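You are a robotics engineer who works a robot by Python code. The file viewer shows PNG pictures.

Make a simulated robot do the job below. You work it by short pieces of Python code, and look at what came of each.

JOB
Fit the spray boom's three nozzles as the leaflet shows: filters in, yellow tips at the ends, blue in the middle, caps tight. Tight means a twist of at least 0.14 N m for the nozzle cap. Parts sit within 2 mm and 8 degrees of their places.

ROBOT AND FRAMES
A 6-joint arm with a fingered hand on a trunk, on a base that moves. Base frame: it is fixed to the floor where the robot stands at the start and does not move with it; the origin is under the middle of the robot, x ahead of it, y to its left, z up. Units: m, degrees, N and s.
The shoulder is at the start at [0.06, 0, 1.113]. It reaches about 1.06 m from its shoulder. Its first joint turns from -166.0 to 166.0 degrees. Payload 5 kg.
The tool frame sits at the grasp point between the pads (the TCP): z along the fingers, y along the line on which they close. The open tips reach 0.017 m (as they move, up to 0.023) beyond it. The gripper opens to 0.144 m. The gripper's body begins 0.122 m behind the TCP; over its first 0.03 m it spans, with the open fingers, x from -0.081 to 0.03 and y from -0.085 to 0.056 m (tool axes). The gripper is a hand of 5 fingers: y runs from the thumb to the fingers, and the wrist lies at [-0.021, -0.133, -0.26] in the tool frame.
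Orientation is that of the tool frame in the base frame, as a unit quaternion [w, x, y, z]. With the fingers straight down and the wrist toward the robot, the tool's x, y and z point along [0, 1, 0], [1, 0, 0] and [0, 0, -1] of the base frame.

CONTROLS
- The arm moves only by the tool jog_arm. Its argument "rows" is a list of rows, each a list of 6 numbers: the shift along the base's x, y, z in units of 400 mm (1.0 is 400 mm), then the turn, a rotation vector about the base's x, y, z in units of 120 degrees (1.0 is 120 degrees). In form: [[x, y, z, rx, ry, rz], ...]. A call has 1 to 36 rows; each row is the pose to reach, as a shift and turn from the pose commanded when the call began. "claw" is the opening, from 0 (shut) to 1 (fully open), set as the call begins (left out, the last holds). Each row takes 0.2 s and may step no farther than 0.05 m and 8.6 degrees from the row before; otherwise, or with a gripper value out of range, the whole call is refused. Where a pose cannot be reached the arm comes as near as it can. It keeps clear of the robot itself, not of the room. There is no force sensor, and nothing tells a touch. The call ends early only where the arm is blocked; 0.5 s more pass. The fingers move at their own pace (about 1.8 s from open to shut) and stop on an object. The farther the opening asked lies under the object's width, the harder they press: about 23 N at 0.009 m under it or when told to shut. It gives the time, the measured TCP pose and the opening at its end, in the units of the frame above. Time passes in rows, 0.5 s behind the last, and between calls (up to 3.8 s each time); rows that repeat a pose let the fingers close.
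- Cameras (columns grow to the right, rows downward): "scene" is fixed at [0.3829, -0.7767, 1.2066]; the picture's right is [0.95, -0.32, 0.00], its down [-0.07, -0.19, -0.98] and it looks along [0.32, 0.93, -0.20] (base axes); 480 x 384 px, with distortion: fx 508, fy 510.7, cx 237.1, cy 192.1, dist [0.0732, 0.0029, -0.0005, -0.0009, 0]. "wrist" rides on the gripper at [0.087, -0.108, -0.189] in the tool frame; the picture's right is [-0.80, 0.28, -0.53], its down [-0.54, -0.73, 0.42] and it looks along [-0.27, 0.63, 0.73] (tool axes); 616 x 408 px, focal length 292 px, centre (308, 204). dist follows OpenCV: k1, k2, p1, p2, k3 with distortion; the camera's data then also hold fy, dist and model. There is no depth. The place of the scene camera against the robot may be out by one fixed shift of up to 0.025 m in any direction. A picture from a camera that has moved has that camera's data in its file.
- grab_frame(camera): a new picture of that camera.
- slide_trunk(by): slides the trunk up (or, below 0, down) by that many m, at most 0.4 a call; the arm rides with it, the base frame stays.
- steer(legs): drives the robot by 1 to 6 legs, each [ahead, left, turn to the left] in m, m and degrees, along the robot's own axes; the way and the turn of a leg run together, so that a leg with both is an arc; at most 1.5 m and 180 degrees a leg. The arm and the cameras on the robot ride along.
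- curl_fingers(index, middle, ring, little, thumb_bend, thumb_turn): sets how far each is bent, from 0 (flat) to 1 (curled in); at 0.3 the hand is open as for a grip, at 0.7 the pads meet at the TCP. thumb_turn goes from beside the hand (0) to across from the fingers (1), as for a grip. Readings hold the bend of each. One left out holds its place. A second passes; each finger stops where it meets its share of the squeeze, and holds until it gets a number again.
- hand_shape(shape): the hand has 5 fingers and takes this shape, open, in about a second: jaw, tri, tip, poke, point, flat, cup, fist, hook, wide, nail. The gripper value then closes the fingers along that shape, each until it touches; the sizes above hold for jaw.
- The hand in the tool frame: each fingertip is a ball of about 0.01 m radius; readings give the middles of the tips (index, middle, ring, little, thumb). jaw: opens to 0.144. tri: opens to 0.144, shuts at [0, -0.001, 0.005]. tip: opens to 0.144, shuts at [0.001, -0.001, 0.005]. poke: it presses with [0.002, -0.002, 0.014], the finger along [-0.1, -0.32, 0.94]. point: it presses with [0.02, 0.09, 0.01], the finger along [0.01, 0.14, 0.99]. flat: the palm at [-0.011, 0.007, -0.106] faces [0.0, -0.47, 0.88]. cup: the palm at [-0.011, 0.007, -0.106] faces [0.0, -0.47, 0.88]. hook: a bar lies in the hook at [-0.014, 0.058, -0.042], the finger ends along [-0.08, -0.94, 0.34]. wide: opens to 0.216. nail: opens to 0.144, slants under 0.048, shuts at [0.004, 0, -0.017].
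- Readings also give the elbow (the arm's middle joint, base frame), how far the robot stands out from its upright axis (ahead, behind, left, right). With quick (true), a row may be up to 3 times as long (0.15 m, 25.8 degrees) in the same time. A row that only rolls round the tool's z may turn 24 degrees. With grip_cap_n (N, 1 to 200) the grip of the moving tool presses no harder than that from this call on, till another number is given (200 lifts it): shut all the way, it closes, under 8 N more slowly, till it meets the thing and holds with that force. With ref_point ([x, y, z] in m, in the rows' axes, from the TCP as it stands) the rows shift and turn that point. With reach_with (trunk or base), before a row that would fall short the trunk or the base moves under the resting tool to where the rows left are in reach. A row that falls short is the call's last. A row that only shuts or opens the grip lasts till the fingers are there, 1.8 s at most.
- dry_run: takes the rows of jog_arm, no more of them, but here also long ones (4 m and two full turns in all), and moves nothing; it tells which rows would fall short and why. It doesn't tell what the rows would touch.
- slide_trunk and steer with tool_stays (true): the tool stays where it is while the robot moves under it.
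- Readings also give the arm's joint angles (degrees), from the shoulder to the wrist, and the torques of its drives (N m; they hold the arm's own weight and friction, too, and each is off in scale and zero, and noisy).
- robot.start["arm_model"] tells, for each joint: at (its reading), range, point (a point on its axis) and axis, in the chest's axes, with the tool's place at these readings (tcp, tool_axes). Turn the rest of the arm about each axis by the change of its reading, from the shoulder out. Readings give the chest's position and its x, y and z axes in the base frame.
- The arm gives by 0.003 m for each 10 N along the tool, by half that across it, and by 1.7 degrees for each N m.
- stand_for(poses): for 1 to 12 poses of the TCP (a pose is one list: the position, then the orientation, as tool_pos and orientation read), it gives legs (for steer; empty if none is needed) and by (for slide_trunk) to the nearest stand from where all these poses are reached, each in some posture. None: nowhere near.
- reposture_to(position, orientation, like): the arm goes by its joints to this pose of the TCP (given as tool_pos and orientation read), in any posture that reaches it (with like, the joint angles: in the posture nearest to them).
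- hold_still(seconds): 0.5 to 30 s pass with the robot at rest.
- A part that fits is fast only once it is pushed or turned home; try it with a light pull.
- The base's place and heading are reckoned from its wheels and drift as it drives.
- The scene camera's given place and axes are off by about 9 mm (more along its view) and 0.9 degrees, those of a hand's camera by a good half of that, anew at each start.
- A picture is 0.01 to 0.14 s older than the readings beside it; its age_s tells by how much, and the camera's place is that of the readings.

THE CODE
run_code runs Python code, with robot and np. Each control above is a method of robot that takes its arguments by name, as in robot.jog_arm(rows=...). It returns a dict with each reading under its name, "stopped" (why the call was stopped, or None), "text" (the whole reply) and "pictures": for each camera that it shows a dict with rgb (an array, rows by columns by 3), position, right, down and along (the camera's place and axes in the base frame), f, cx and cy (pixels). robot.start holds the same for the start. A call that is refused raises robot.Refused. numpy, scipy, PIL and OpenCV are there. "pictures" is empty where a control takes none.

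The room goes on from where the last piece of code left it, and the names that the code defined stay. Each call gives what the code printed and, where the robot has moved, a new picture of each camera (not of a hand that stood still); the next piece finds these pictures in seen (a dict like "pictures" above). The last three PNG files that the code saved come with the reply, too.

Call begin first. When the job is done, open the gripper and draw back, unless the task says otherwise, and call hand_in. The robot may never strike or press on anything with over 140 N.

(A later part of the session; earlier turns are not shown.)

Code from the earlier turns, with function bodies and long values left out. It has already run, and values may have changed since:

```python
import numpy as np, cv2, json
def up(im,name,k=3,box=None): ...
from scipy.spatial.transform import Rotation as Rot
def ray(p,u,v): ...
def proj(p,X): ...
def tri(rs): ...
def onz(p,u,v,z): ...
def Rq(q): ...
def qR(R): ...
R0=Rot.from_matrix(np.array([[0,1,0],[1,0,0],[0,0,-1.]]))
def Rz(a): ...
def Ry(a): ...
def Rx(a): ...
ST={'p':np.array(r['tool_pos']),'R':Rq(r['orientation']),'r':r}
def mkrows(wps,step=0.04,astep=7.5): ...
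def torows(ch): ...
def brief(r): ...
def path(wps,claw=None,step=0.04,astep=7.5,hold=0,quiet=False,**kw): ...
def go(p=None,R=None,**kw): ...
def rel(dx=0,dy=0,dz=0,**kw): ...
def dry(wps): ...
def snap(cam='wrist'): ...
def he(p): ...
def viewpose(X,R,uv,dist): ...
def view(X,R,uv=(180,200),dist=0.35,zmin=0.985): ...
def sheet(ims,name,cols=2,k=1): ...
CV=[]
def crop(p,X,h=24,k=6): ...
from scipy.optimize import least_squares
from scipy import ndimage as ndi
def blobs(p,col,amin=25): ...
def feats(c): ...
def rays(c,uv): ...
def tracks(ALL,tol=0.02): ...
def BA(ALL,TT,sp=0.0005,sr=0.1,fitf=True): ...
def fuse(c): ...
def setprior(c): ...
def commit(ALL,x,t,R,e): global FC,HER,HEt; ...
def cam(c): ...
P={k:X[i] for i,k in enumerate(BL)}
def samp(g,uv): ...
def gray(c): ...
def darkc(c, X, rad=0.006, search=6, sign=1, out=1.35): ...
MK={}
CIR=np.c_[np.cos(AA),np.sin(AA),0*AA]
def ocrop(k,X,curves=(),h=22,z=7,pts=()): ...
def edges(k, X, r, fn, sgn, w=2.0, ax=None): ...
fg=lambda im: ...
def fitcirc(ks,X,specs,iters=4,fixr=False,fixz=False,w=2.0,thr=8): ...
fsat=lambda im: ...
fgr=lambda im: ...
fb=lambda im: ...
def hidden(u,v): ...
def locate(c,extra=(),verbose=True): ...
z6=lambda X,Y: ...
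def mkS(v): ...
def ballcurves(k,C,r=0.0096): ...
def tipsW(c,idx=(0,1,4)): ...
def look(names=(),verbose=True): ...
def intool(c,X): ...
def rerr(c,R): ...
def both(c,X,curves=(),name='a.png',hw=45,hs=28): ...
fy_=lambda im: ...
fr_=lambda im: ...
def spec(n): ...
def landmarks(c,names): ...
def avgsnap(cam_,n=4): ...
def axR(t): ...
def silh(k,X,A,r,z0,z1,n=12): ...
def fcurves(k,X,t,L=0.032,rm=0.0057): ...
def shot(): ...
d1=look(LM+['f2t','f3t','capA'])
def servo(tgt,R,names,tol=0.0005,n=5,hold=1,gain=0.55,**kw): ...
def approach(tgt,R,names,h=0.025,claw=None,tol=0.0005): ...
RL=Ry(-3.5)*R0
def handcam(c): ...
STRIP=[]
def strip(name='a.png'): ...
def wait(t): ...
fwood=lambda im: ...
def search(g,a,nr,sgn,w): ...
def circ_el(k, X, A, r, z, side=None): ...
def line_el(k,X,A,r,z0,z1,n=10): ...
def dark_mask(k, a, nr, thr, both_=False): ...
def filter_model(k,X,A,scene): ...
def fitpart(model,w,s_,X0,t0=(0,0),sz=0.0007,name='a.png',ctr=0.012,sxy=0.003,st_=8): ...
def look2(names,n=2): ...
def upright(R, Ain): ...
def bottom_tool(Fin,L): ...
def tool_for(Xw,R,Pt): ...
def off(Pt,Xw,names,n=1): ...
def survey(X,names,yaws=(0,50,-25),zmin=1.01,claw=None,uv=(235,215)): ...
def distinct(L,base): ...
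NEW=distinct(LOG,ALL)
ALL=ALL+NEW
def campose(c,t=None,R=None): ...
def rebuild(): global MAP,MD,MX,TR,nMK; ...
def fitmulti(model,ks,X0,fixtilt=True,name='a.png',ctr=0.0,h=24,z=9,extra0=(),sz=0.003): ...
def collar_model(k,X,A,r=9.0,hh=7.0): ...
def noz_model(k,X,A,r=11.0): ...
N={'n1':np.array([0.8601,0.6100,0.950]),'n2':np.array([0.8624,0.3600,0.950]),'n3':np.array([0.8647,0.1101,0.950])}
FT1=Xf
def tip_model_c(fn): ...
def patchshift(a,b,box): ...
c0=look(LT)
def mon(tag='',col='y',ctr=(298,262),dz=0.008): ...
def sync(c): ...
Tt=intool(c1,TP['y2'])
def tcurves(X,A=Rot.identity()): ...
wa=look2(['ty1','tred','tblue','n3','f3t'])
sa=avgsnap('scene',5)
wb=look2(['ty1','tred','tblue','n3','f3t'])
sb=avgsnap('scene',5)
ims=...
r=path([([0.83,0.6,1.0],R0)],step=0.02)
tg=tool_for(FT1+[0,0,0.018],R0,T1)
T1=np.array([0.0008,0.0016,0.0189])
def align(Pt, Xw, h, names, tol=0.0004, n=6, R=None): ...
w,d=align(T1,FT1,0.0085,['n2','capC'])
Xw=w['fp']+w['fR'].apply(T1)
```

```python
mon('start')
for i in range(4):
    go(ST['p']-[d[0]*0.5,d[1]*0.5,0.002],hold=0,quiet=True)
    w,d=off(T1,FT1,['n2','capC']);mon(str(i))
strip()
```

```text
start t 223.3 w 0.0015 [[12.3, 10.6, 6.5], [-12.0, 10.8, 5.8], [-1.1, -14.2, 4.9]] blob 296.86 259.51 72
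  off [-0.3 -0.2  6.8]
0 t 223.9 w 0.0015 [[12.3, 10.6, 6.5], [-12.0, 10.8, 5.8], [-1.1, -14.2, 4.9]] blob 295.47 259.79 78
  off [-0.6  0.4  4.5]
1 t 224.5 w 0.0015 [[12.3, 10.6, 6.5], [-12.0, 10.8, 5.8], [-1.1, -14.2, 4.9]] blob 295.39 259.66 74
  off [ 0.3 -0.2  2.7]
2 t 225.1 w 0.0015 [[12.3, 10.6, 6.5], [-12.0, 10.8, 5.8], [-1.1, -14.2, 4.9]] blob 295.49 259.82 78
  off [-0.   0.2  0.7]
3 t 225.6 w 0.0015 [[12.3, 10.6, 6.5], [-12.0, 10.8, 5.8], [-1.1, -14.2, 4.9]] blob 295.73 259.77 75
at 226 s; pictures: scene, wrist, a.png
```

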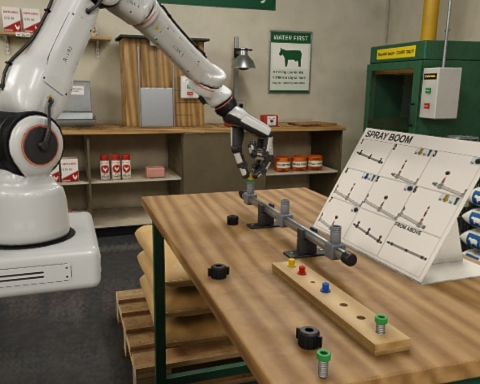

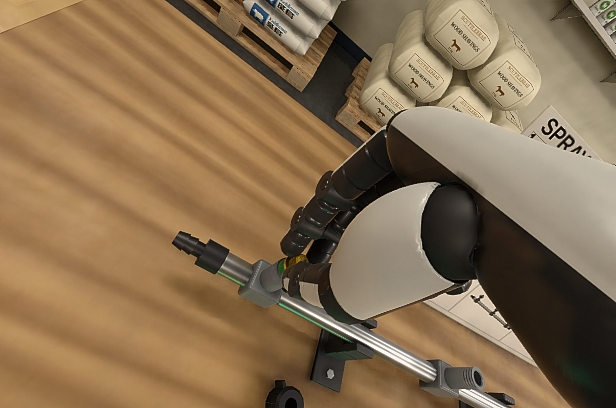

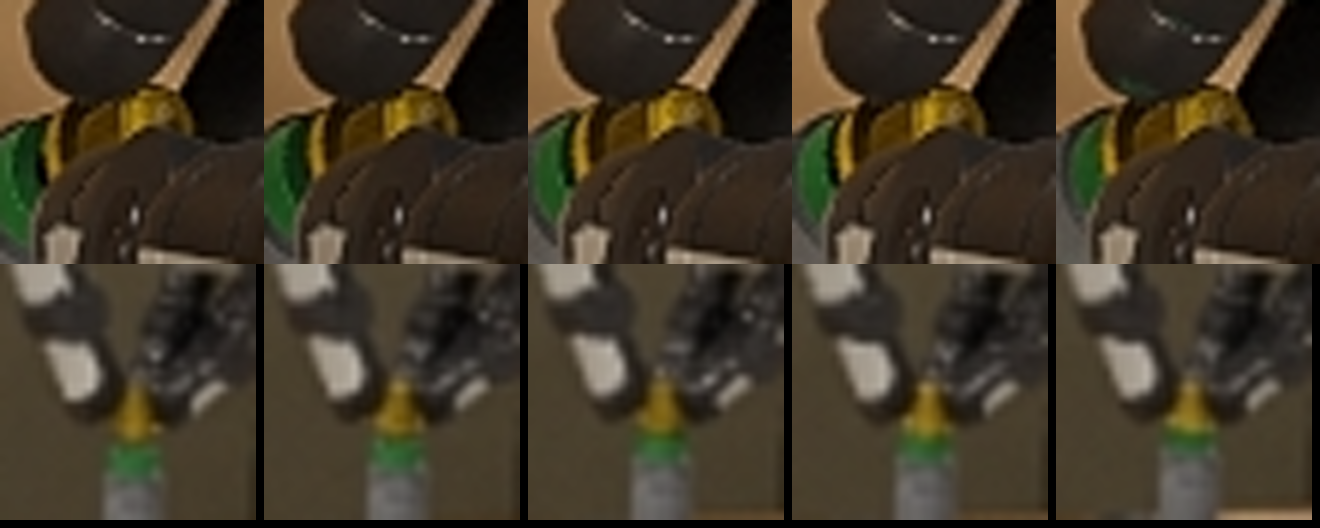

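```python
rel(dz=-0.0012,quiet=True);w,d=off(T1,FT1,['n2','capC']);mon('seat')
go(claw=0.2,hold=2,quiet=True);mon('open')
rel(dz=0.045,step=0.012,quiet=True)
sv=survey(FT1+[0,0,0.005],['n2','capC'],zmin=1.015)
ks=[cam(k) for k in sv]
Xt,ex=fitmulti(tip_model_c(fy_),ks,FT1,fixtilt=False,extra0=(5.9,15.5,9),ctr=-0.004,h=24,z=10);print((Xt-FT1)*1000,(Xt-N['n1'])*1000)
strip('b.png')
```

```text
off [0.4 0.2 0.4]
seat t 226.3 w 0.0014 [[12.3, 10.6, 6.5], [-12.4, 11.6, 5.9], [-1.1, -14.2, 4.9]] blob 296.13 259.65 69
open t 228.0 w 0.0278 [[12.3, 24.1, 5.2], [-11.6, 24.5, 4.4], [0.1, -25.7, 4.9]] blob 295.32 264.12 429
locate n 522 corr [ 0.03 -0.37  0.05 -0.02 -0.12 -0.01] sd [0.06 0.06 0.09] med 0.26 true-cmd mm [-1.2  1.6 -0.4]
locate n 147 corr [ 0.17  0.19 -0.27 -0.04 -0.    0.03] sd [0.09 0.08 0.12] med 0.19 true-cmd mm [ 1.4 -0.2 -0.4]
locate n 361 corr [-0.15  0.09  0.48 -0.04 -0.14 -0.04] sd [0.06 0.05 0.08] med 0.21 true-cmd mm [-0.7  0.   0.2]
multi [0.8613 0.6103 0.9569] rest [-0.64 -1.35  6.77 16.   10.03] sd [0.2  0.13 0.37 0.69 1.04 0.13 0.45 0.1 ] n [55, 52, 54]
[ 0.7230567  -0.21301439 -0.60174578] [1.21278311 0.31214155 6.93751344]
at 235 s; pictures: scene, wrist, a.png, b.png
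```

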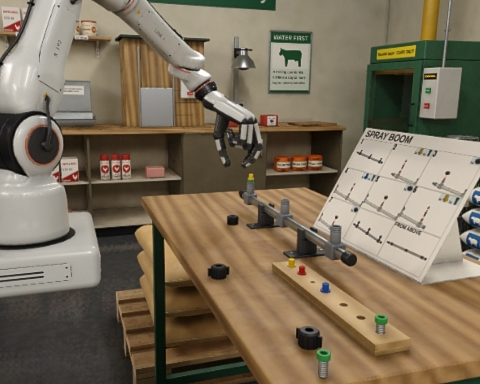

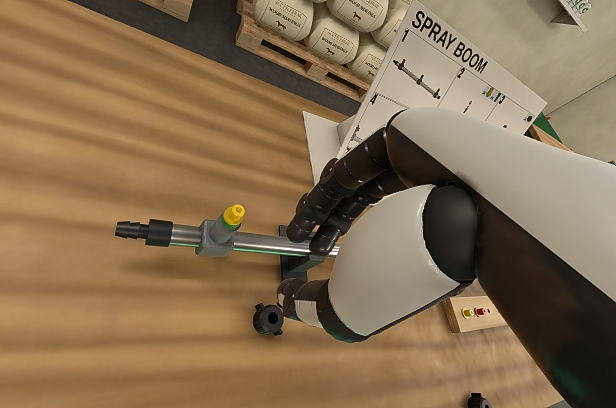

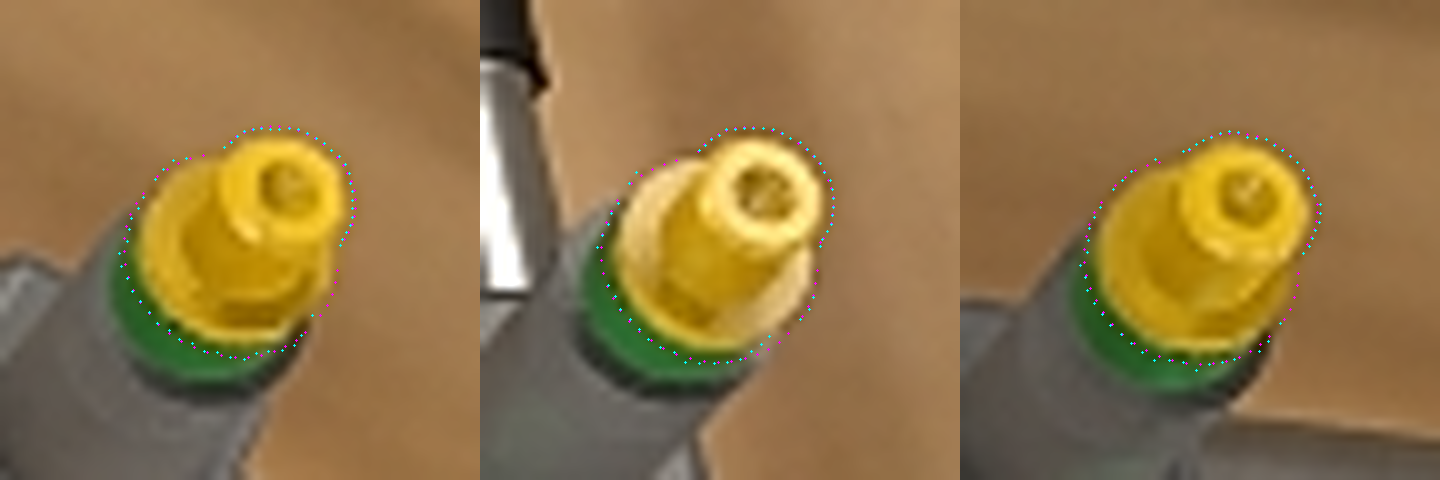

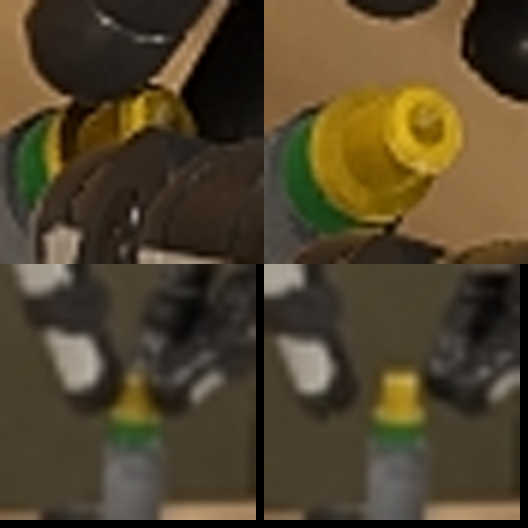

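```python
TIP1=Xt
def cap_model(k,X,A,r=16.0,hh=20.5,ch=2.0):
    r/=1000;hh/=1000;ch/=1000
    return [circ_el(k,X,A,0.00655,0)+(fg,1,8,None),circ_el(k,X,A,r,-ch,1)+(fg,1,20,'wood'),circ_el(k,X,A,r,-hh,-1)+(fg,1,20,'wood'),line_el(k,X,A,r,-0.003,-hh+0.001,8)+(fg,1,20,'wood')]
def wingcurves(X,ang,A=Rot.identity(),r0=0.016,r1=0.023,z0=-0.003,z1=-0.018,t=0.0015):
    out=[]
    for a in (ang,ang+180):
        d=np.array([np.cos(np.radians(a)),np.sin(np.radians(a)),0]);n=np.array([-d[1],d[0],0])
        for s_ in (-t,t):
            cs=[d*r0+[0,0,z0],d*r1+[0,0,z0],d*r1+[0,0,z1],d*r0+[0,0,z1]]
            out.append(np.concatenate([X+A.apply(np.linspace(cs[i],cs[i+1],6)+n*s_) for i in range(3)]))
    return out
def wingangle(ks,X,A=Rot.identity(),rng=np.arange(0,180,1.0),full=False):
    sc=[]
    for ang in rng:
        pts=[]
        for a in (ang,ang+180):
            d=np.array([np.cos(np.radians(a)),np.sin(np.radians(a)),0])
            pts+=[X+A.apply(d*r_+[0,0,z]) for r_ in (0.019,0.0205,0.022) for z in np.linspace(-0.004,-0.017,6)]
        pts=np.array(pts);sc.append(np.mean([np.clip(samp(fwood(k['rgb']),proj(k,pts)),0,70).mean() for k in ks]))
    sc=ndi.gaussian_filter1d(np.array(sc),1.5,mode='wrap' if len(rng)==180 else 'nearest')
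    return (rng[sc.argmin()],sc) if full else rng[sc.argmin()]
CK={'capC':[cam(ALL[i]) for i,_ in MK['capC'][1]]+[cam(sv[1])],'capB':[cam(ALL[10]),cam(ALL[11]),cam(wb)],'capA':[cam(CV[5]),cam(NEW[0]),cam(d1),cam(c0)]}
CP={};CA={};ims=[]
for n,ks in CK.items():
    CP[n],ex=fitmulti(cap_model,ks,P[n],extra0=(16,20.5,2),name=None);CA[n]=wingangle(ks,CP[n]);print(n,CA[n])
    ims+=[ocrop(k,CP[n]-[0,0,.01],wingcurves(CP[n],CA[n])+[CP[n]+CIR*ex[2]/1000-[0,0,ex[3]/1000],CP[n]+CIR*ex[2]/1000-[0,0,ex[4]/1000]],30,6) for k in (ks[-4:]+ks)[:4]]
sheet(ims,'a.png',4)
```

```text
multi [0.7805 0.5305 0.8733] rest [-0.   -0.   15.64 22.94  2.69] sd [0.04 0.04 0.12 0.01 0.01 0.05 0.27 0.24] n [101, 102, 96, 102, 108, 96]
capC 38.0
multi [0.6344 0.158  0.873 ] rest [-0.   -0.   15.69 22.9   2.78] sd [0.06 0.06 0.13 0.01 0.01 0.08 0.27 0.22] n [108, 101, 93]
capB 178.0
multi [ 0.6871 -0.1405  0.8728] rest [ 0.   -0.   15.77 22.46  3.16] sd [0.06 0.07 0.11 0.01 0.01 0.08 0.39 0.29] n [105, 100, 84, 83]
capA 121.0
at 235 s; pictures: a.png
```

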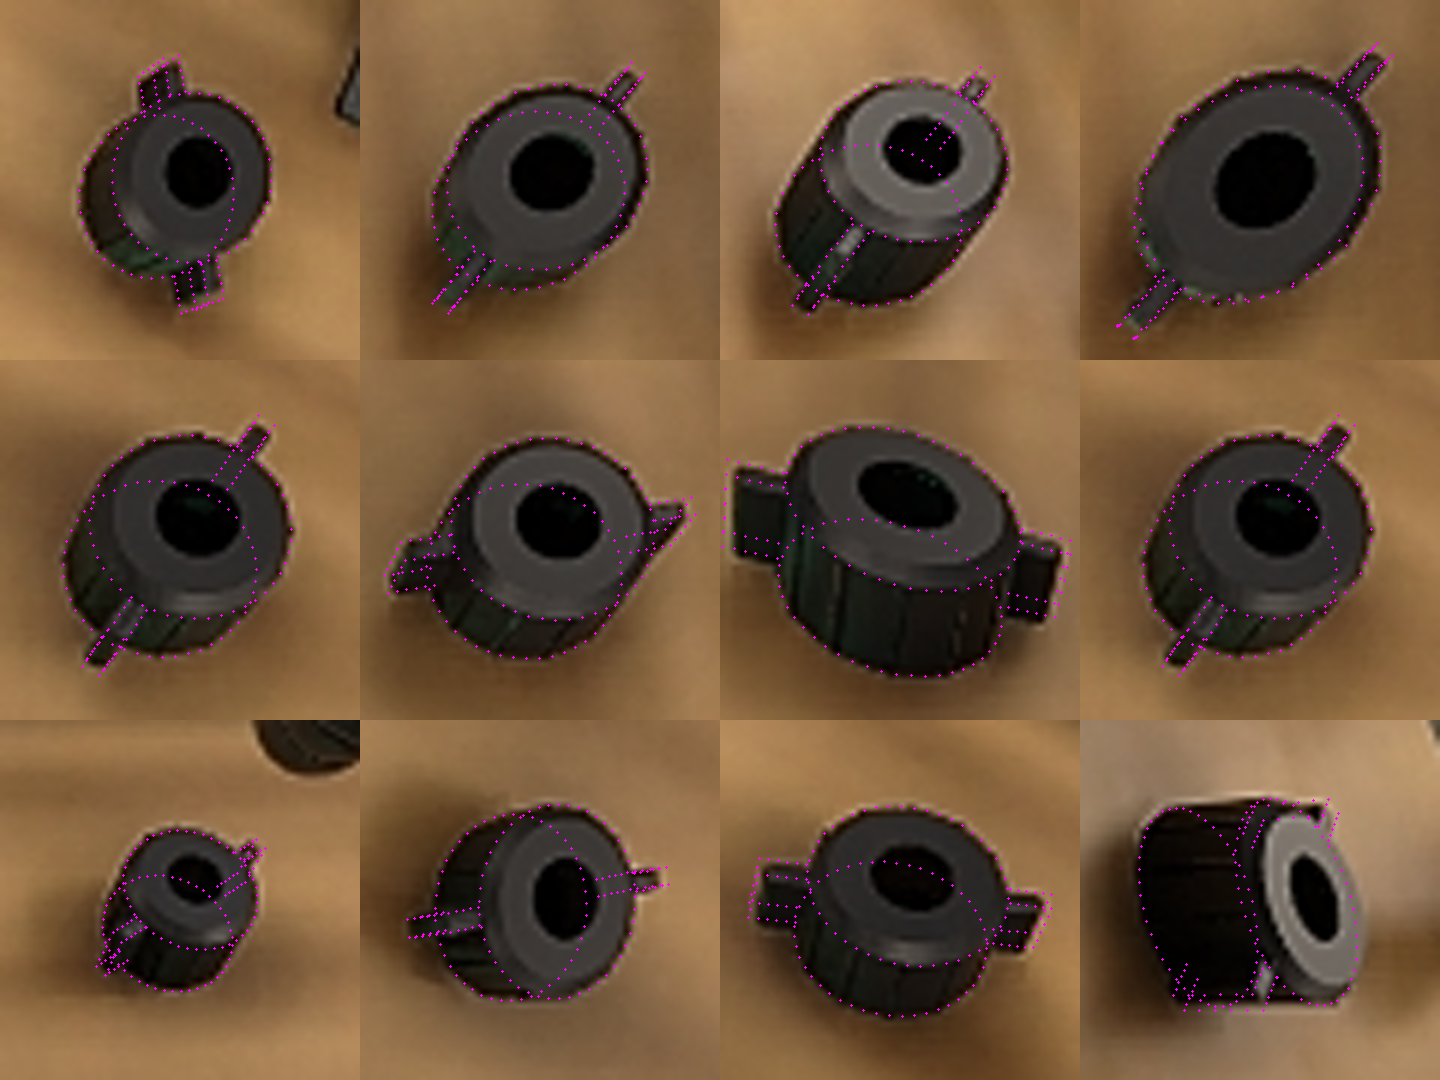

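```python
def dry2(wps,show=False):
    rows=torows([(np.array(p,float),R) for p,R in wps])
    t=robot.dry_run(rows=[[float(x) for x in w] for w in rows])['text']
    return t.split('fingertips')[0].strip()
for n in ('n1',):
    p=N[n]+[0,0,0.015]
    for ys in ([0,30,60,90,105,120,135,150],[0,-30,-60,-75,-90,-105,-120,-135]):
        print(n,ys,dry2([(p+[0,0,0.05],R0)]+[(p,Rz(y)*R0) for y in ys]))
p=CP['capC']
print(dry2([(p+[0,0,0.14],Rz(-40)*R0),(p+[0,0,0.14],Rz(-75)*R0),(p-[0,0,0.005],Rz(-75)*R0)]))
print(ST['r']['joint angles'])
```

```text
n1 [0, 30, 60, 90, 105, 120, 135, 150] would fall short: row 9 (row 9: joint 6 at its end (1 is at the shoulder); short by 0.001 m and 4.0 degrees; the last pose is in reach with the trunk moved by 0.05 m; with reach_with the robot looks for a place from which the rows are in reach)
n1 [0, -30, -60, -75, -90, -105, -120, -135] would fall short: row 7, 8, 9 (row 7: joint 5 at its end (1 is at the shoulder); short by 0.001 m and 3.0 degrees; no clear posture reaches the last pose from here; it does with the base 0.071 m ahead and 0.071 to the left; it does with the tool turned by [21.0, -21.0, 0.0] degrees about the base axes; with reach_with the robot looks for a place from which the rows are in reach)
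every row is in reach
[-41.8, 17.9, 0.0, 100.3, -60.5, 63.6, 74.1]
at 235 s; pictures: scene, wrist
```

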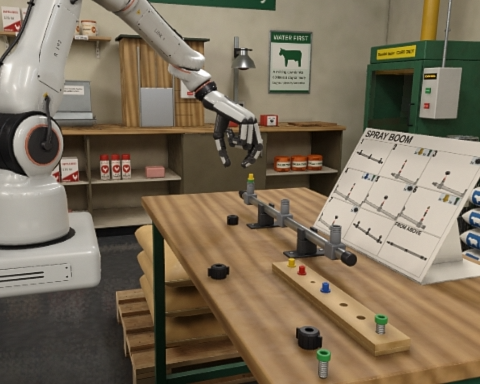

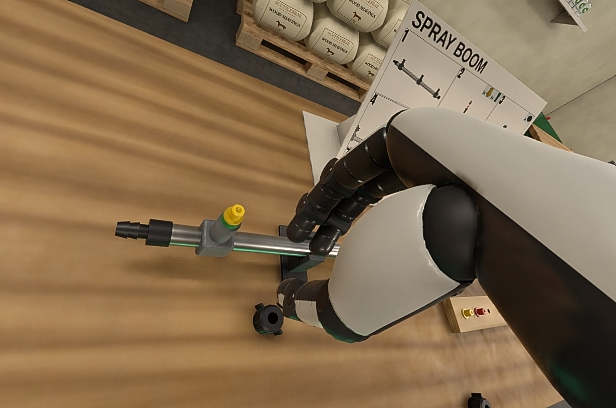

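```python
AM=robot.start['arm_model'];JI=[0,1,3,4,5,6]
CH=np.array([0.2228,0.2530,1.1128]);CHR=Rz(-0.445) if False else Rot.from_matrix(np.array(ST['r']['chest axes']).T)
def FK(q,ch=None):
    Rr=np.eye(3);t=np.zeros(3);pts=[]
    for j,a in zip(JI,q):
        p=np.array(AM['point'][j]);pts.append(Rr@p+t);M=Rot.from_rotvec(np.array(AM['axis'][j])*np.radians(a-AM['at'][j])).as_matrix()
        t=t+Rr@(p-M@p);Rr=Rr@M
    ch=CH if ch is None else ch
    return ch+CHR.apply(Rr@np.array(AM['tcp'])+t),CHR*Rot.from_matrix(Rr@np.array(AM['tool_axes']).T),ch+CHR.apply(np.array(pts))
def IK(p,R,q0,ch=None):
    def f(q):
        a,b,_=FK(q,ch);return np.r_[(a-p)*1000,np.degrees((b*R.inv()).as_rotvec())*3,(q-q0)*0.003]
    so=least_squares(f,q0);return so.x,np.linalg.norm(so.fun[:6])
def qnow(): return np.array(ST['r']['joint angles'])[JI]
print(FK(qnow())[0],ST['r']['tool_pos'])
def trace(wps,ch=None,every=True):
    q=qnow();pp,RR=ST['p'],ST['R']
    for p,R in wps:
        rv=(R*RR.inv()).as_rotvec();n=max(1,int(np.linalg.norm(p-pp)/0.04),int(np.degrees(np.linalg.norm(rv))/8));m=999
        for i in range(1,n+1):
            q,e_=IK(pp+(np.array(p)-pp)*i/n,Rot.from_rotvec(rv*i/n)*RR,q,ch);m=min(m,abs(q[4]))
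        print(np.round(p,3),'yaw',round(np.degrees((R*R0.inv()).as_rotvec())[2]),q.round(0),'res',round(e_,1),'min j6',round(m),'wrist',FK(q,ch)[2][4].round(2));pp,RR=np.array(p),R
for n in ('n1','n2','n3'):
    p=N[n]+[0,0,0.015];print(n)
    trace([(p+[0,0,0.08],R0)]+[(p,Rz(y)*R0) for y in (0,-30,-60,-80,-100,-60,0,30,60,80,100,120)])
```

```text
[0.80278899 0.57048104 1.01758334] [0.8023, 0.5729, 1.0162]
n1
[0.86  0.61  1.045] yaw 0 [-37.  21.  92. -46.  48.  45.] res 0.0 min j6 48 wrist [0.73 0.59 1.31]
[0.86  0.61  0.965] yaw 0 [-37.  26.  97. -51.  39.  57.] res 0.0 min j6 39 wrist [0.73 0.59 1.23]
[0.86  0.61  0.965] yaw -30 [-41.  33.  85. -61.  67.  76.] res 0.0 min j6 48 wrist [0.73 0.66 1.23]
[0.86  0.61  0.965] yaw -60 [-43.  45.  66. -66.  97.  83.] res 0.0 min j6 77 wrist [0.78 0.71 1.23]
[0.86  0.61  0.965] yaw -80 [-42.  55.  49. -72. 120.  83.] res 0.0 min j6 108 wrist [0.82 0.74 1.23]
[0.86  0.61  0.965] yaw -100 [ -40.   74.   13. -109.  173.   49.] res 0.1 min j6 134 wrist [0.86 0.74 1.23]
[0.86  0.61  0.965] yaw -60 [-43.  45.  66. -66.  97.  83.] res 0.0 min j6 97 wrist [0.78 0.71 1.23]
[0.86  0.61  0.965] yaw 0 [-37.  26.  97. -51.  39.  57.] res 0.0 min j6 39 wrist [0.73 0.59 1.23]
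[0.86  0.61  0.965] yaw 30 [-29.  24.  99.  -5.  23.  -6.] res 0.0 min j6 23 wrist [0.76 0.52 1.23]
[0.86  0.61  0.965] yaw 60 [-23.  29.  92.  29.  40. -75.] res 0.0 min j6 25 wrist [0.81 0.48 1.23]
[0.86  0.61  0.965] yaw 80 [-21.  35.  83.  27.  58. -99.] res 0.0 min j6 49 wrist [0.86 0.48 1.23]
[0.86  0.61  0.965] yaw 100 [ -20.   43.   70.   18.   78. -118.] res 0.0 min j6 68 wrist [0.9  0.48 1.23]
[0.86  0.61  0.965] yaw 120 [ -20.   52.   54.    6.  100. -138.] res 0.0 min j6 89 wrist [0.95 0.51 1.23]
n2
[0.862 0.36  1.045] yaw 0 [-10.   5. 112. -22.  31.  14.] res 0.0 min j6 31 wrist [0.73 0.34 1.31]
[0.862 0.36  0.965] yaw 0 [-10.  12. 117. -28.  19.  27.] res 0.0 min j6 19 wrist [0.73 0.34 1.23]
[0.862 0.36  0.965] yaw -30 [-18.  15. 112. -60.  43.  74.] res 0.0 min j6 25 wrist [0.74 0.41 1.23]
[0.862 0.36  0.965] yaw -60 [-23.  23. 101. -63.  70.  88.] res 0.0 min j6 52 wrist [0.78 0.46 1.23]
[0.862 0.36  0.965] yaw -80 [-23.  30.  90. -63.  87.  93.] res 0.0 min j6 79 wrist [0.82 0.49 1.23]
[0.862 0.36  0.965] yaw -100 [-22.  37.  79. -63. 104.  98.] res 0.0 min j6 96 wrist [0.86 0.49 1.23]
[0.862 0.36  0.965] yaw -60 [-23.  23. 101. -63.  70.  88.] res 0.0 min j6 70 wrist [0.78 0.46 1.23]
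[0.862 0.36  0.965] yaw 0 [-10.  12. 117. -28.  19.  27.] res 0.0 min j6 19 wrist [0.73 0.34 1.23]
[0.862 0.36  0.965] yaw 30 [ -2.  15. 113.  35.  28. -70.] res 0.0 min j6 17 wrist [0.76 0.27 1.23]
[0.862 0.36  0.965] yaw 60 [   3.   22.  102.   32.   55. -107.] res 0.0 min j6 37 wrist [0.81 0.23 1.23]
[0.862 0.36  0.965] yaw 80 [   3.   29.   92.   23.   73. -125.] res 0.0 min j6 64 wrist [0.86 0.22 1.23]
[0.862 0.36  0.965] yaw 100 [   2.   36.   81.   11.   90. -142.] res 0.0 min j6 81 wrist [0.91 0.23 1.23]
[0.862 0.36  0.965] yaw 120 [   0.   43.   69.   -3.  108. -161.] res 0.0 min j6 99 wrist [0.95 0.26 1.23]
n3
[0.865 0.11  1.045] yaw 0 [ 21.   9. 108.  16.  35. -47.] res 0.0 min j6 28 wrist [0.73 0.09 1.31]
[0.865 0.11  0.965] yaw 0 [ 21.  15. 113.  30.  24. -57.] res 0.0 min j6 24 wrist [0.73 0.09 1.23]
[0.865 0.11  0.965] yaw -30 [ 12.  13. 115. -40.  22.  42.] res 0.0 min j6 18 wrist [0.74 0.16 1.23]
[0.865 0.11  0.965] yaw -60 [  5.  18. 109. -61.  48.  77.] res 0.0 min j6 30 wrist [0.78 0.21 1.23]
[0.865 0.11  0.965] yaw -80 [  2.  23. 101. -63.  67.  86.] res 0.0 min j6 57 wrist [0.82 0.24 1.23]
[0.865 0.11  0.965] yaw -100 [  1.  30.  90. -63.  84.  92.] res 0.0 min j6 76 wrist [0.87 0.25 1.23]
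[0.865 0.11  0.965] yaw -60 [  5.  18. 109. -61.  48.  77.] res 0.0 min j6 48 wrist [0.78 0.21 1.23]
[0.865 0.11  0.965] yaw 0 [ 21.  15. 113.  30.  24. -57.] res 0.0 min j6 17 wrist [0.73 0.09 1.23]
[0.865 0.11  0.965] yaw 30 [  26.   22.  103.   34.   50. -101.] res 0.0 min j6 32 wrist [0.76 0.03 1.23]
[0.865 0.11  0.965] yaw 60 [  27.   32.   87.   20.   77. -128.] res 0.0 min j6 59 wrist [ 0.82 -0.02  1.23]
[0.865 0.11  0.965] yaw 80 [  26.   39.   75.    8.   95. -146.] res 0.0 min j6 86 wrist [ 0.86 -0.02  1.23]
[0.865 0.11  0.965] yaw 100 [  24.   46.   63.   -7.  113. -165.] res 0.0 min j6 104 wrist [ 0.91 -0.02  1.23]
[0.865 0.11  0.965] yaw 120 [  21.   53.   52.  -24.  131. -188.] res 0.0 min j6 122 wrist [0.95 0.01 1.23]
at 235 s; pictures: none, as the robot has not moved
```

```python
GC=np.array([0.0002,0.0016,0.005])
RC=Rz(-72)*RL
Xg=np.r_[CP['capC'][:2],0.8657];tgt=Xg-RC.apply(GC)
trace([(np.r_[tgt[:2],1.02],RC),(tgt,RC)])
go(np.r_[tgt[:2],1.02],RC,claw=0.31,quiet=True)
go(tgt+[0,0,0.05],RC,hold=1);w=look(['capC','n2'])
both(w,Xg+[0,0,0.03],[CP['capC']+CIR*0.00655],hw=110,hs=50)
```

```text
[0.78  0.532 1.02 ] yaw -72 [-43.  29.  85. -69. 105.  91.] res 0.0 min j6 72 wrist [0.71 0.67 1.27]
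[0.78  0.532 0.871] yaw -72 [-43.  40.  90. -63.  88. 109.] res 0.0 min j6 88 wrist [0.71 0.67 1.12]
t 237.4 pos [0.7791, 0.5315, 0.9204] err mm [-0.6 -0.7 -0.2] rot err [ 0.06 -0.25  0.08] w 0.0425 stop None
locate n 50 corr [-0.31  0.21  0.29  0.02 -0.02  0.07] sd [0.08 0.08 0.19] med 0.58 true-cmd mm [-0.3 -0.4  0.5]
at 237 s; pictures: scene, wrist, a.png
```

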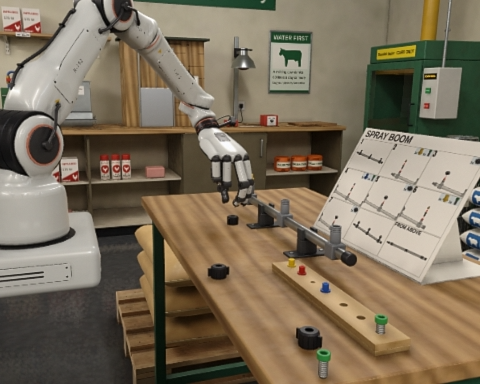

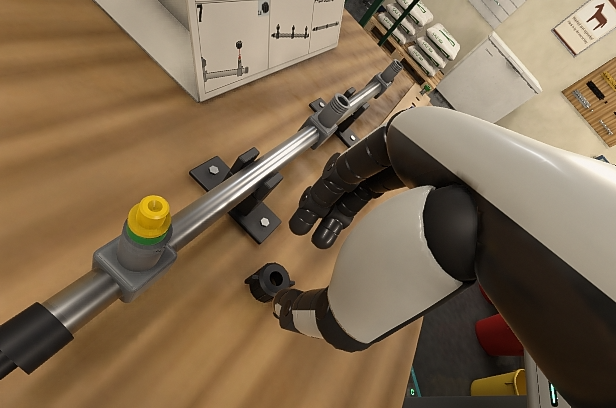

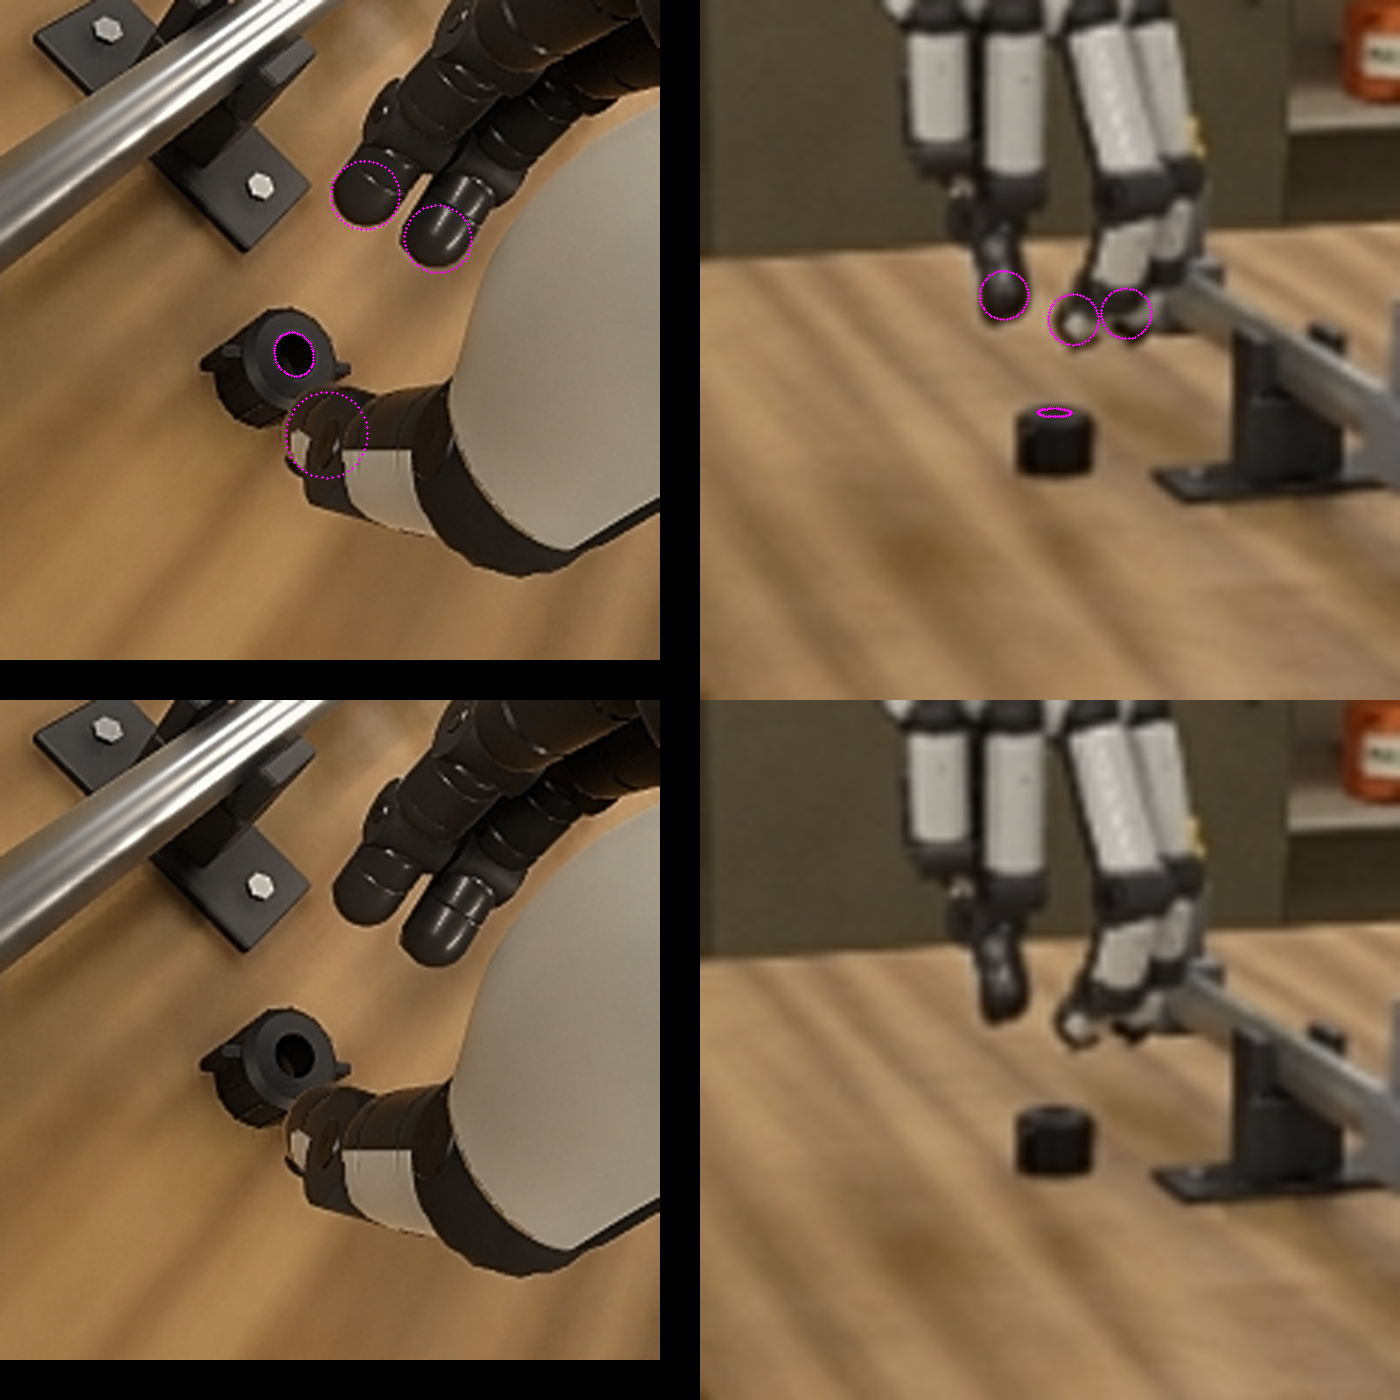

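```python
LC=['capC','n2']
c0=approach(tgt,RC,LC,h=0.02,tol=0.0007)
def monc(tag='',dz=0.008):
    w=snap();s_=snap('scene');r=ST['r'];setprior(w)
    print(tag,'t',r['clock'],'w',r['grip_width'],np.round(np.array(r['fingertips'])[[0,1,4]]*1000,1).tolist())
    STRIP.append((crop(w,(300,262),40,4),crop(cam(s_),w['cp']-[0,0,dz],20,8)));return w
monc('open')
go(claw=0.0,grip_cap_n=4,hold=4,quiet=True);monc('closed');c1=look(['n2']);print('err',((c1['fp']-tgt)*1000).round(1))
rel(dz=0.005,step=0.002,hold=1,quiet=True);monc('lift5')
wait(3);monc('wait')
rel(dz=0.025,step=0.005,hold=1,quiet=True);monc('lift30')
strip()
```

```text
pre [ 0.9 -0.6  5.6]
  err [-0.8  0.2  1.3] [ 0.06 -0.23  0.15]
  err [ 1.1 -0.1 -0.2] [ 0.08 -0.23  0.16]
  err [ 0.9 -0.1 -0.4] [ 0.1  -0.23  0.15]
  err [-0.1 -0.9 -0.6] [ 0.03 -0.21  0.12]
  err [-0.6 -0.6  0.2] [ 0.06 -0.19  0.1 ]
open t 241.5 w 0.0422 [[12.7, 31.1, 6.0], [-12.6, 31.3, 5.2], [0.6, -33.5, 4.2]]
closed t 243.6 w 0.0223 [[12.4, 20.3, 7.0], [-12.5, 21.8, 5.0], [-0.5, -23.7, 3.7]]
locate n 19 corr [-0.15  0.23  0.21 -0.01  0.02  0.13] sd [0.1  0.1  0.22] med 0.36 true-cmd mm [-0.4 -0.8  0.5]
err [-0.7 -0.5  0.3]
lift5 t 244.6 w 0.0216 [[11.5, 21.0, 6.4], [-12.5, 21.8, 5.0], [-0.4, -23.2, 4.5]]
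wait t 247.6 w 0.0216 [[11.5, 21.0, 6.4], [-12.5, 21.8, 5.0], [-0.4, -23.2, 4.5]]
lift30 t 249.1 w 0.0216 [[11.5, 21.0, 6.4], [-12.0, 21.5, 6.5], [-0.4, -23.2, 4.5]]
at 249 s; pictures: scene, wrist, a.png
```

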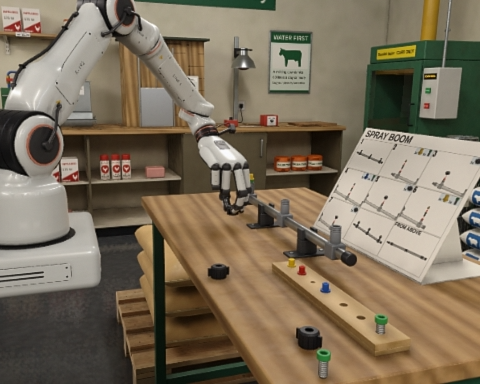

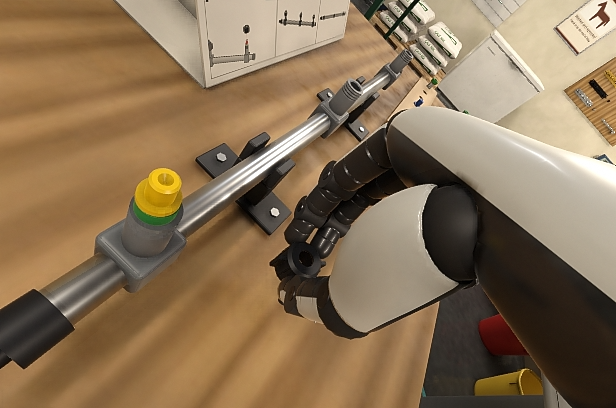

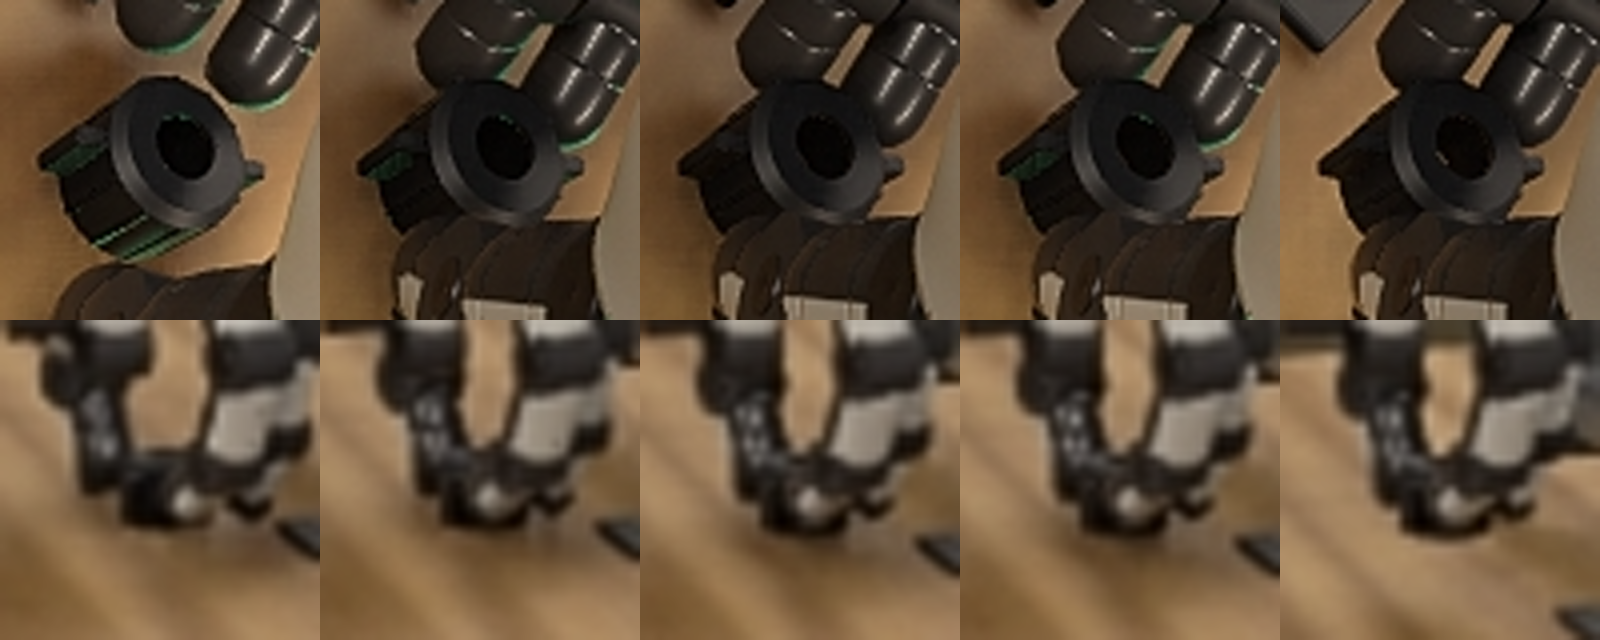

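```python
Ct=intool(c1,CP['capC']);CAt=c1['fR'].inv();print(Ct)
rel(dz=1.015-ST['p'][2],step=0.015,quiet=True)
r=go([0.775,0.66,1.015],RL,step=0.015,astep=6,hold=1)
w=look2(['n2']);s_=avgsnap('scene')
def notfinger(im,qo,qi): return (samp(im[...,0],qo)>70)&(samp(im[...,0]-im[...,2],qo)>28)
def cap_hand(k,X,A,scene):
    r,hh,ch=0.0157,0.0229,0.0027
    if scene: return [circ_el(k,X,A,r,-hh,-1)+(fg,1,12,None)]
    return [circ_el(k,X,A,0.00655,0)+(fg,1,7,None),circ_el(k,X,A,r,-ch,1)+(fg,1,20,'wood'),circ_el(k,X,A,r,-hh,-1)+(fg,1,20,'wood'),line_el(k,X,A,r,-0.003,-hh+0.001,8)+(fg,1,20,'wood')]
import inspect
X_,A_=fitpart(cap_hand,w,None,w['fp']+w['fR'].apply(Ct),sz=0.0003,ctr=0.008)
Xo,Ao=fitpart(cap_hand,c0,None,CP['capC'],sz=0.0003,ctr=0.008,name='b.png')
```

```text
[ 0.00100485  0.00172993 -0.0022373 ]
t 254.0 pos [0.7749, 0.6603, 1.0144] err mm [-0.1  0.3 -0.6] rot err [-0.33  0.26  0.31] w 0.0215 stop None
locate n 378 corr [ 0.01  0.01 -0.27 -0.07 -0.05 -0.08] sd [0.13 0.13 0.16] med 0.27 true-cmd mm [ 0.3  0.2 -1. ]
fit top in tool [ 0.89  1.83 -2.26] tilt [-1.5  0.8] sd [0.22 0.18 0.29 0.69 0.92] n [[38, 2, 10, 1]]
fit top in tool [ 0.95  1.75 -2.36] tilt [-0.1  1.3] sd [0.12 0.24 0.28 0.62 0.61] n [[43, 21, 11, 9]]
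at 254 s; pictures: scene, wrist, a.png, b.png
```

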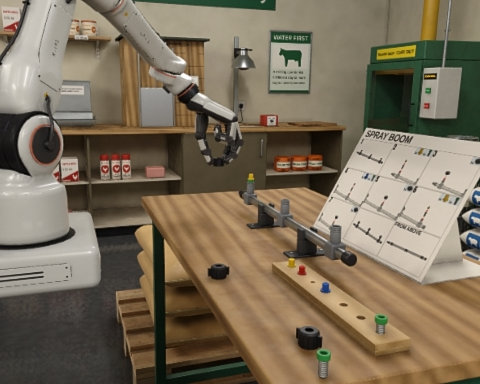

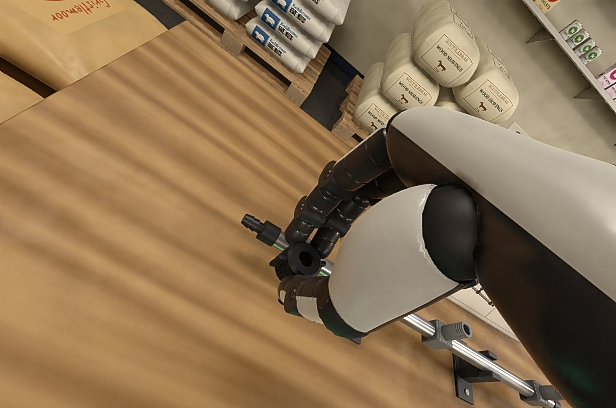

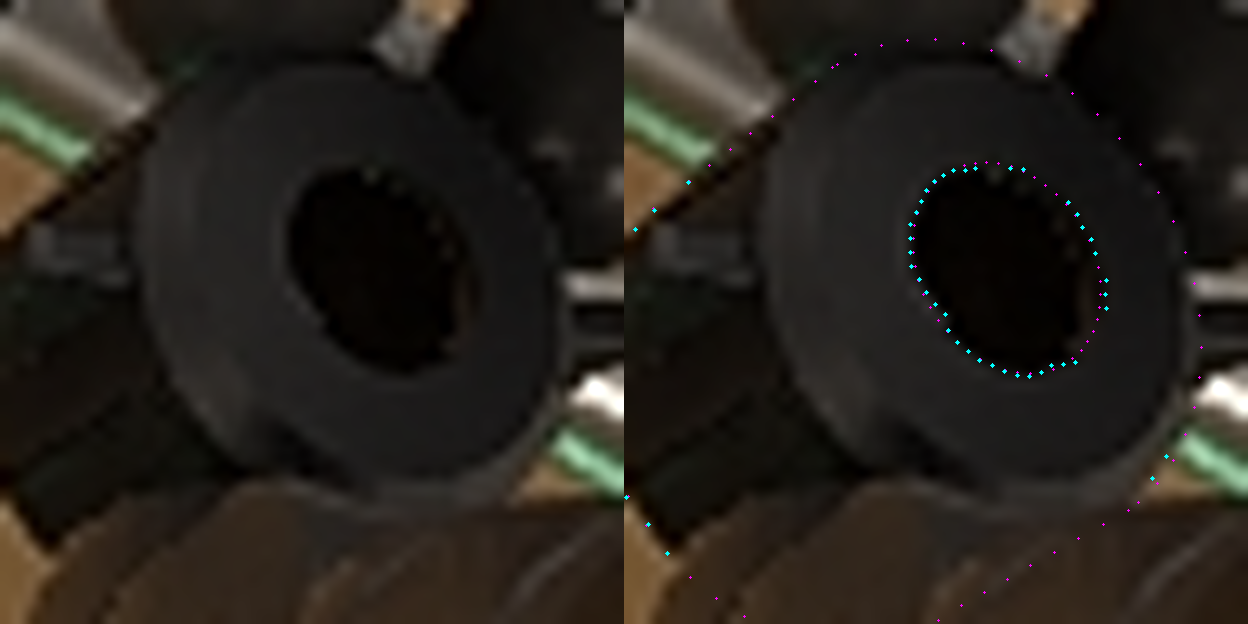

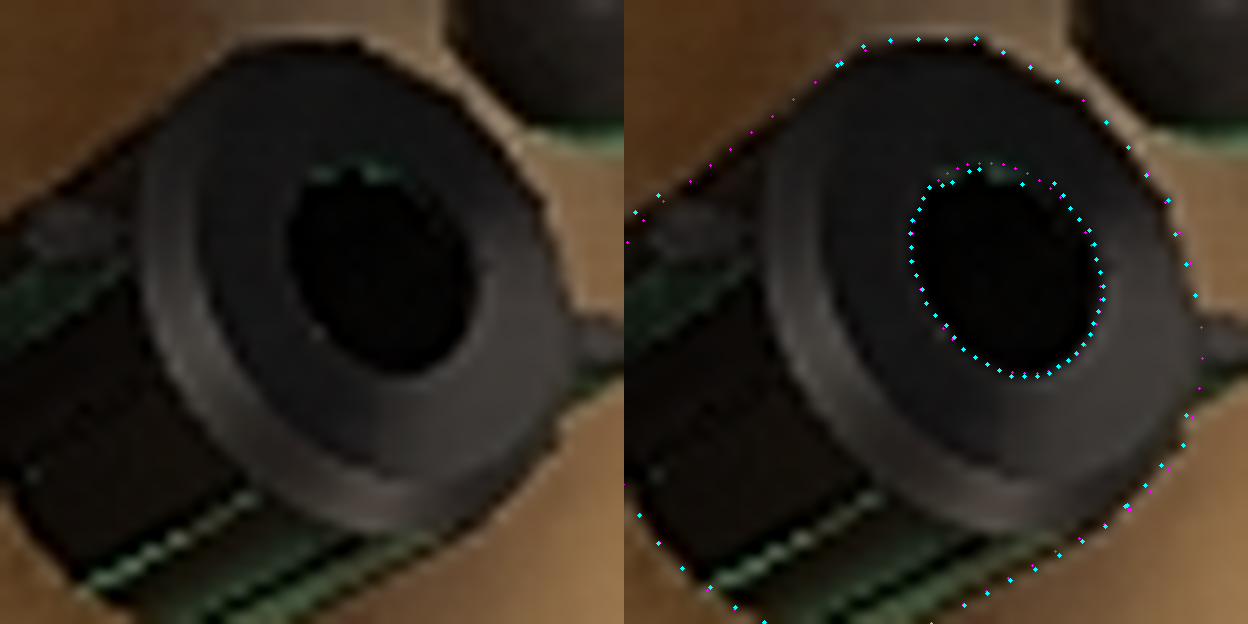

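```python
Ct=np.array([0.0009,0.0018,-0.0023]);CAt=RL.inv()*axR([-0.7,0])
RP=upright(RL,CAt);Bc=Ct-CAt.apply([0,0,0.0229])
AX=N['n1']+[0.0005,0.00015,0]
go(tool_for(AX+[0,0,0.040],RP,Bc),RP,step=0.012,hold=1)
w=look(['n2']);go(R=Rot.from_rotvec(-np.radians(rerr(w,RP)))*ST['R'],quiet=True)
w,d=align(Bc,AX,0.0265,['n2'])
def hole(w):
    hk=handcam(w);X,rs,m=fitcirc([hk],Ct,[(0.00655,fg,1)],fixr=True,fixz=True,thr=5);return ((X-Ct)*1000)[:2].round(2)
def capmon(tag):
    global w,d
    w=look(['n2'],False);d=w['fp']+w['fR'].apply(Bc)-AX;s_=snap('scene')
    print(tag,'bottom-axis',(d*1000).round(1),'true-cmd',((w['fp']-ST['p'])*1000).round(1),'hole',hole(w),'w',ST['r']['grip_width'])
    STRIP.append((crop(w,(296,264),36,4),crop(cam(s_),N['n1']+[0,0,0.012],18,8)))
capmon('hover')
for dz in (0.008,0.008,0.004):
    go(ST['p']-[d[0]*0.5,d[1]*0.5,dz],step=0.003,hold=0,quiet=True);capmon(dz)
strip()
```

```text
t 256.2 pos [0.8583, 0.6086, 1.0122] err mm [-0.6 -0.7  1.7] rot err [ 0.12  0.1  -0.22] w 0.0215 stop None
locate n 504 corr [ 0.41  1.03  0.01  0.05 -0.01  0.03] sd [0.06 0.06 0.12] med 0.3 true-cmd mm [-0.3  0.5  1. ]
  off [-0.5  1.  14.3]
  off [ 0.6 -0.3 -0.5]
  off [0.2 0.2 0.6]
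hover bottom-axis [ 0.3  0.1 27. ] true-cmd [ 0.4  0.5 -0.3] hole [0.04 0.09] w 0.0215
0.008 bottom-axis [ 0.  -0.5 20. ] true-cmd [ 0.3 -0.1  0.7] hole [0.06 0.07] w 0.0215
0.008 bottom-axis [-0.4  0.3 11.5] true-cmd [-0.2  0.5  0.2] hole [0.06 0.02] w 0.0215
0.004 bottom-axis [-0.3 -0.1  7.4] true-cmd [-0.2  0.2  0.1] hole [ 0.13 -0.12] w 0.0215
at 261 s; pictures: scene, wrist, a.png
```

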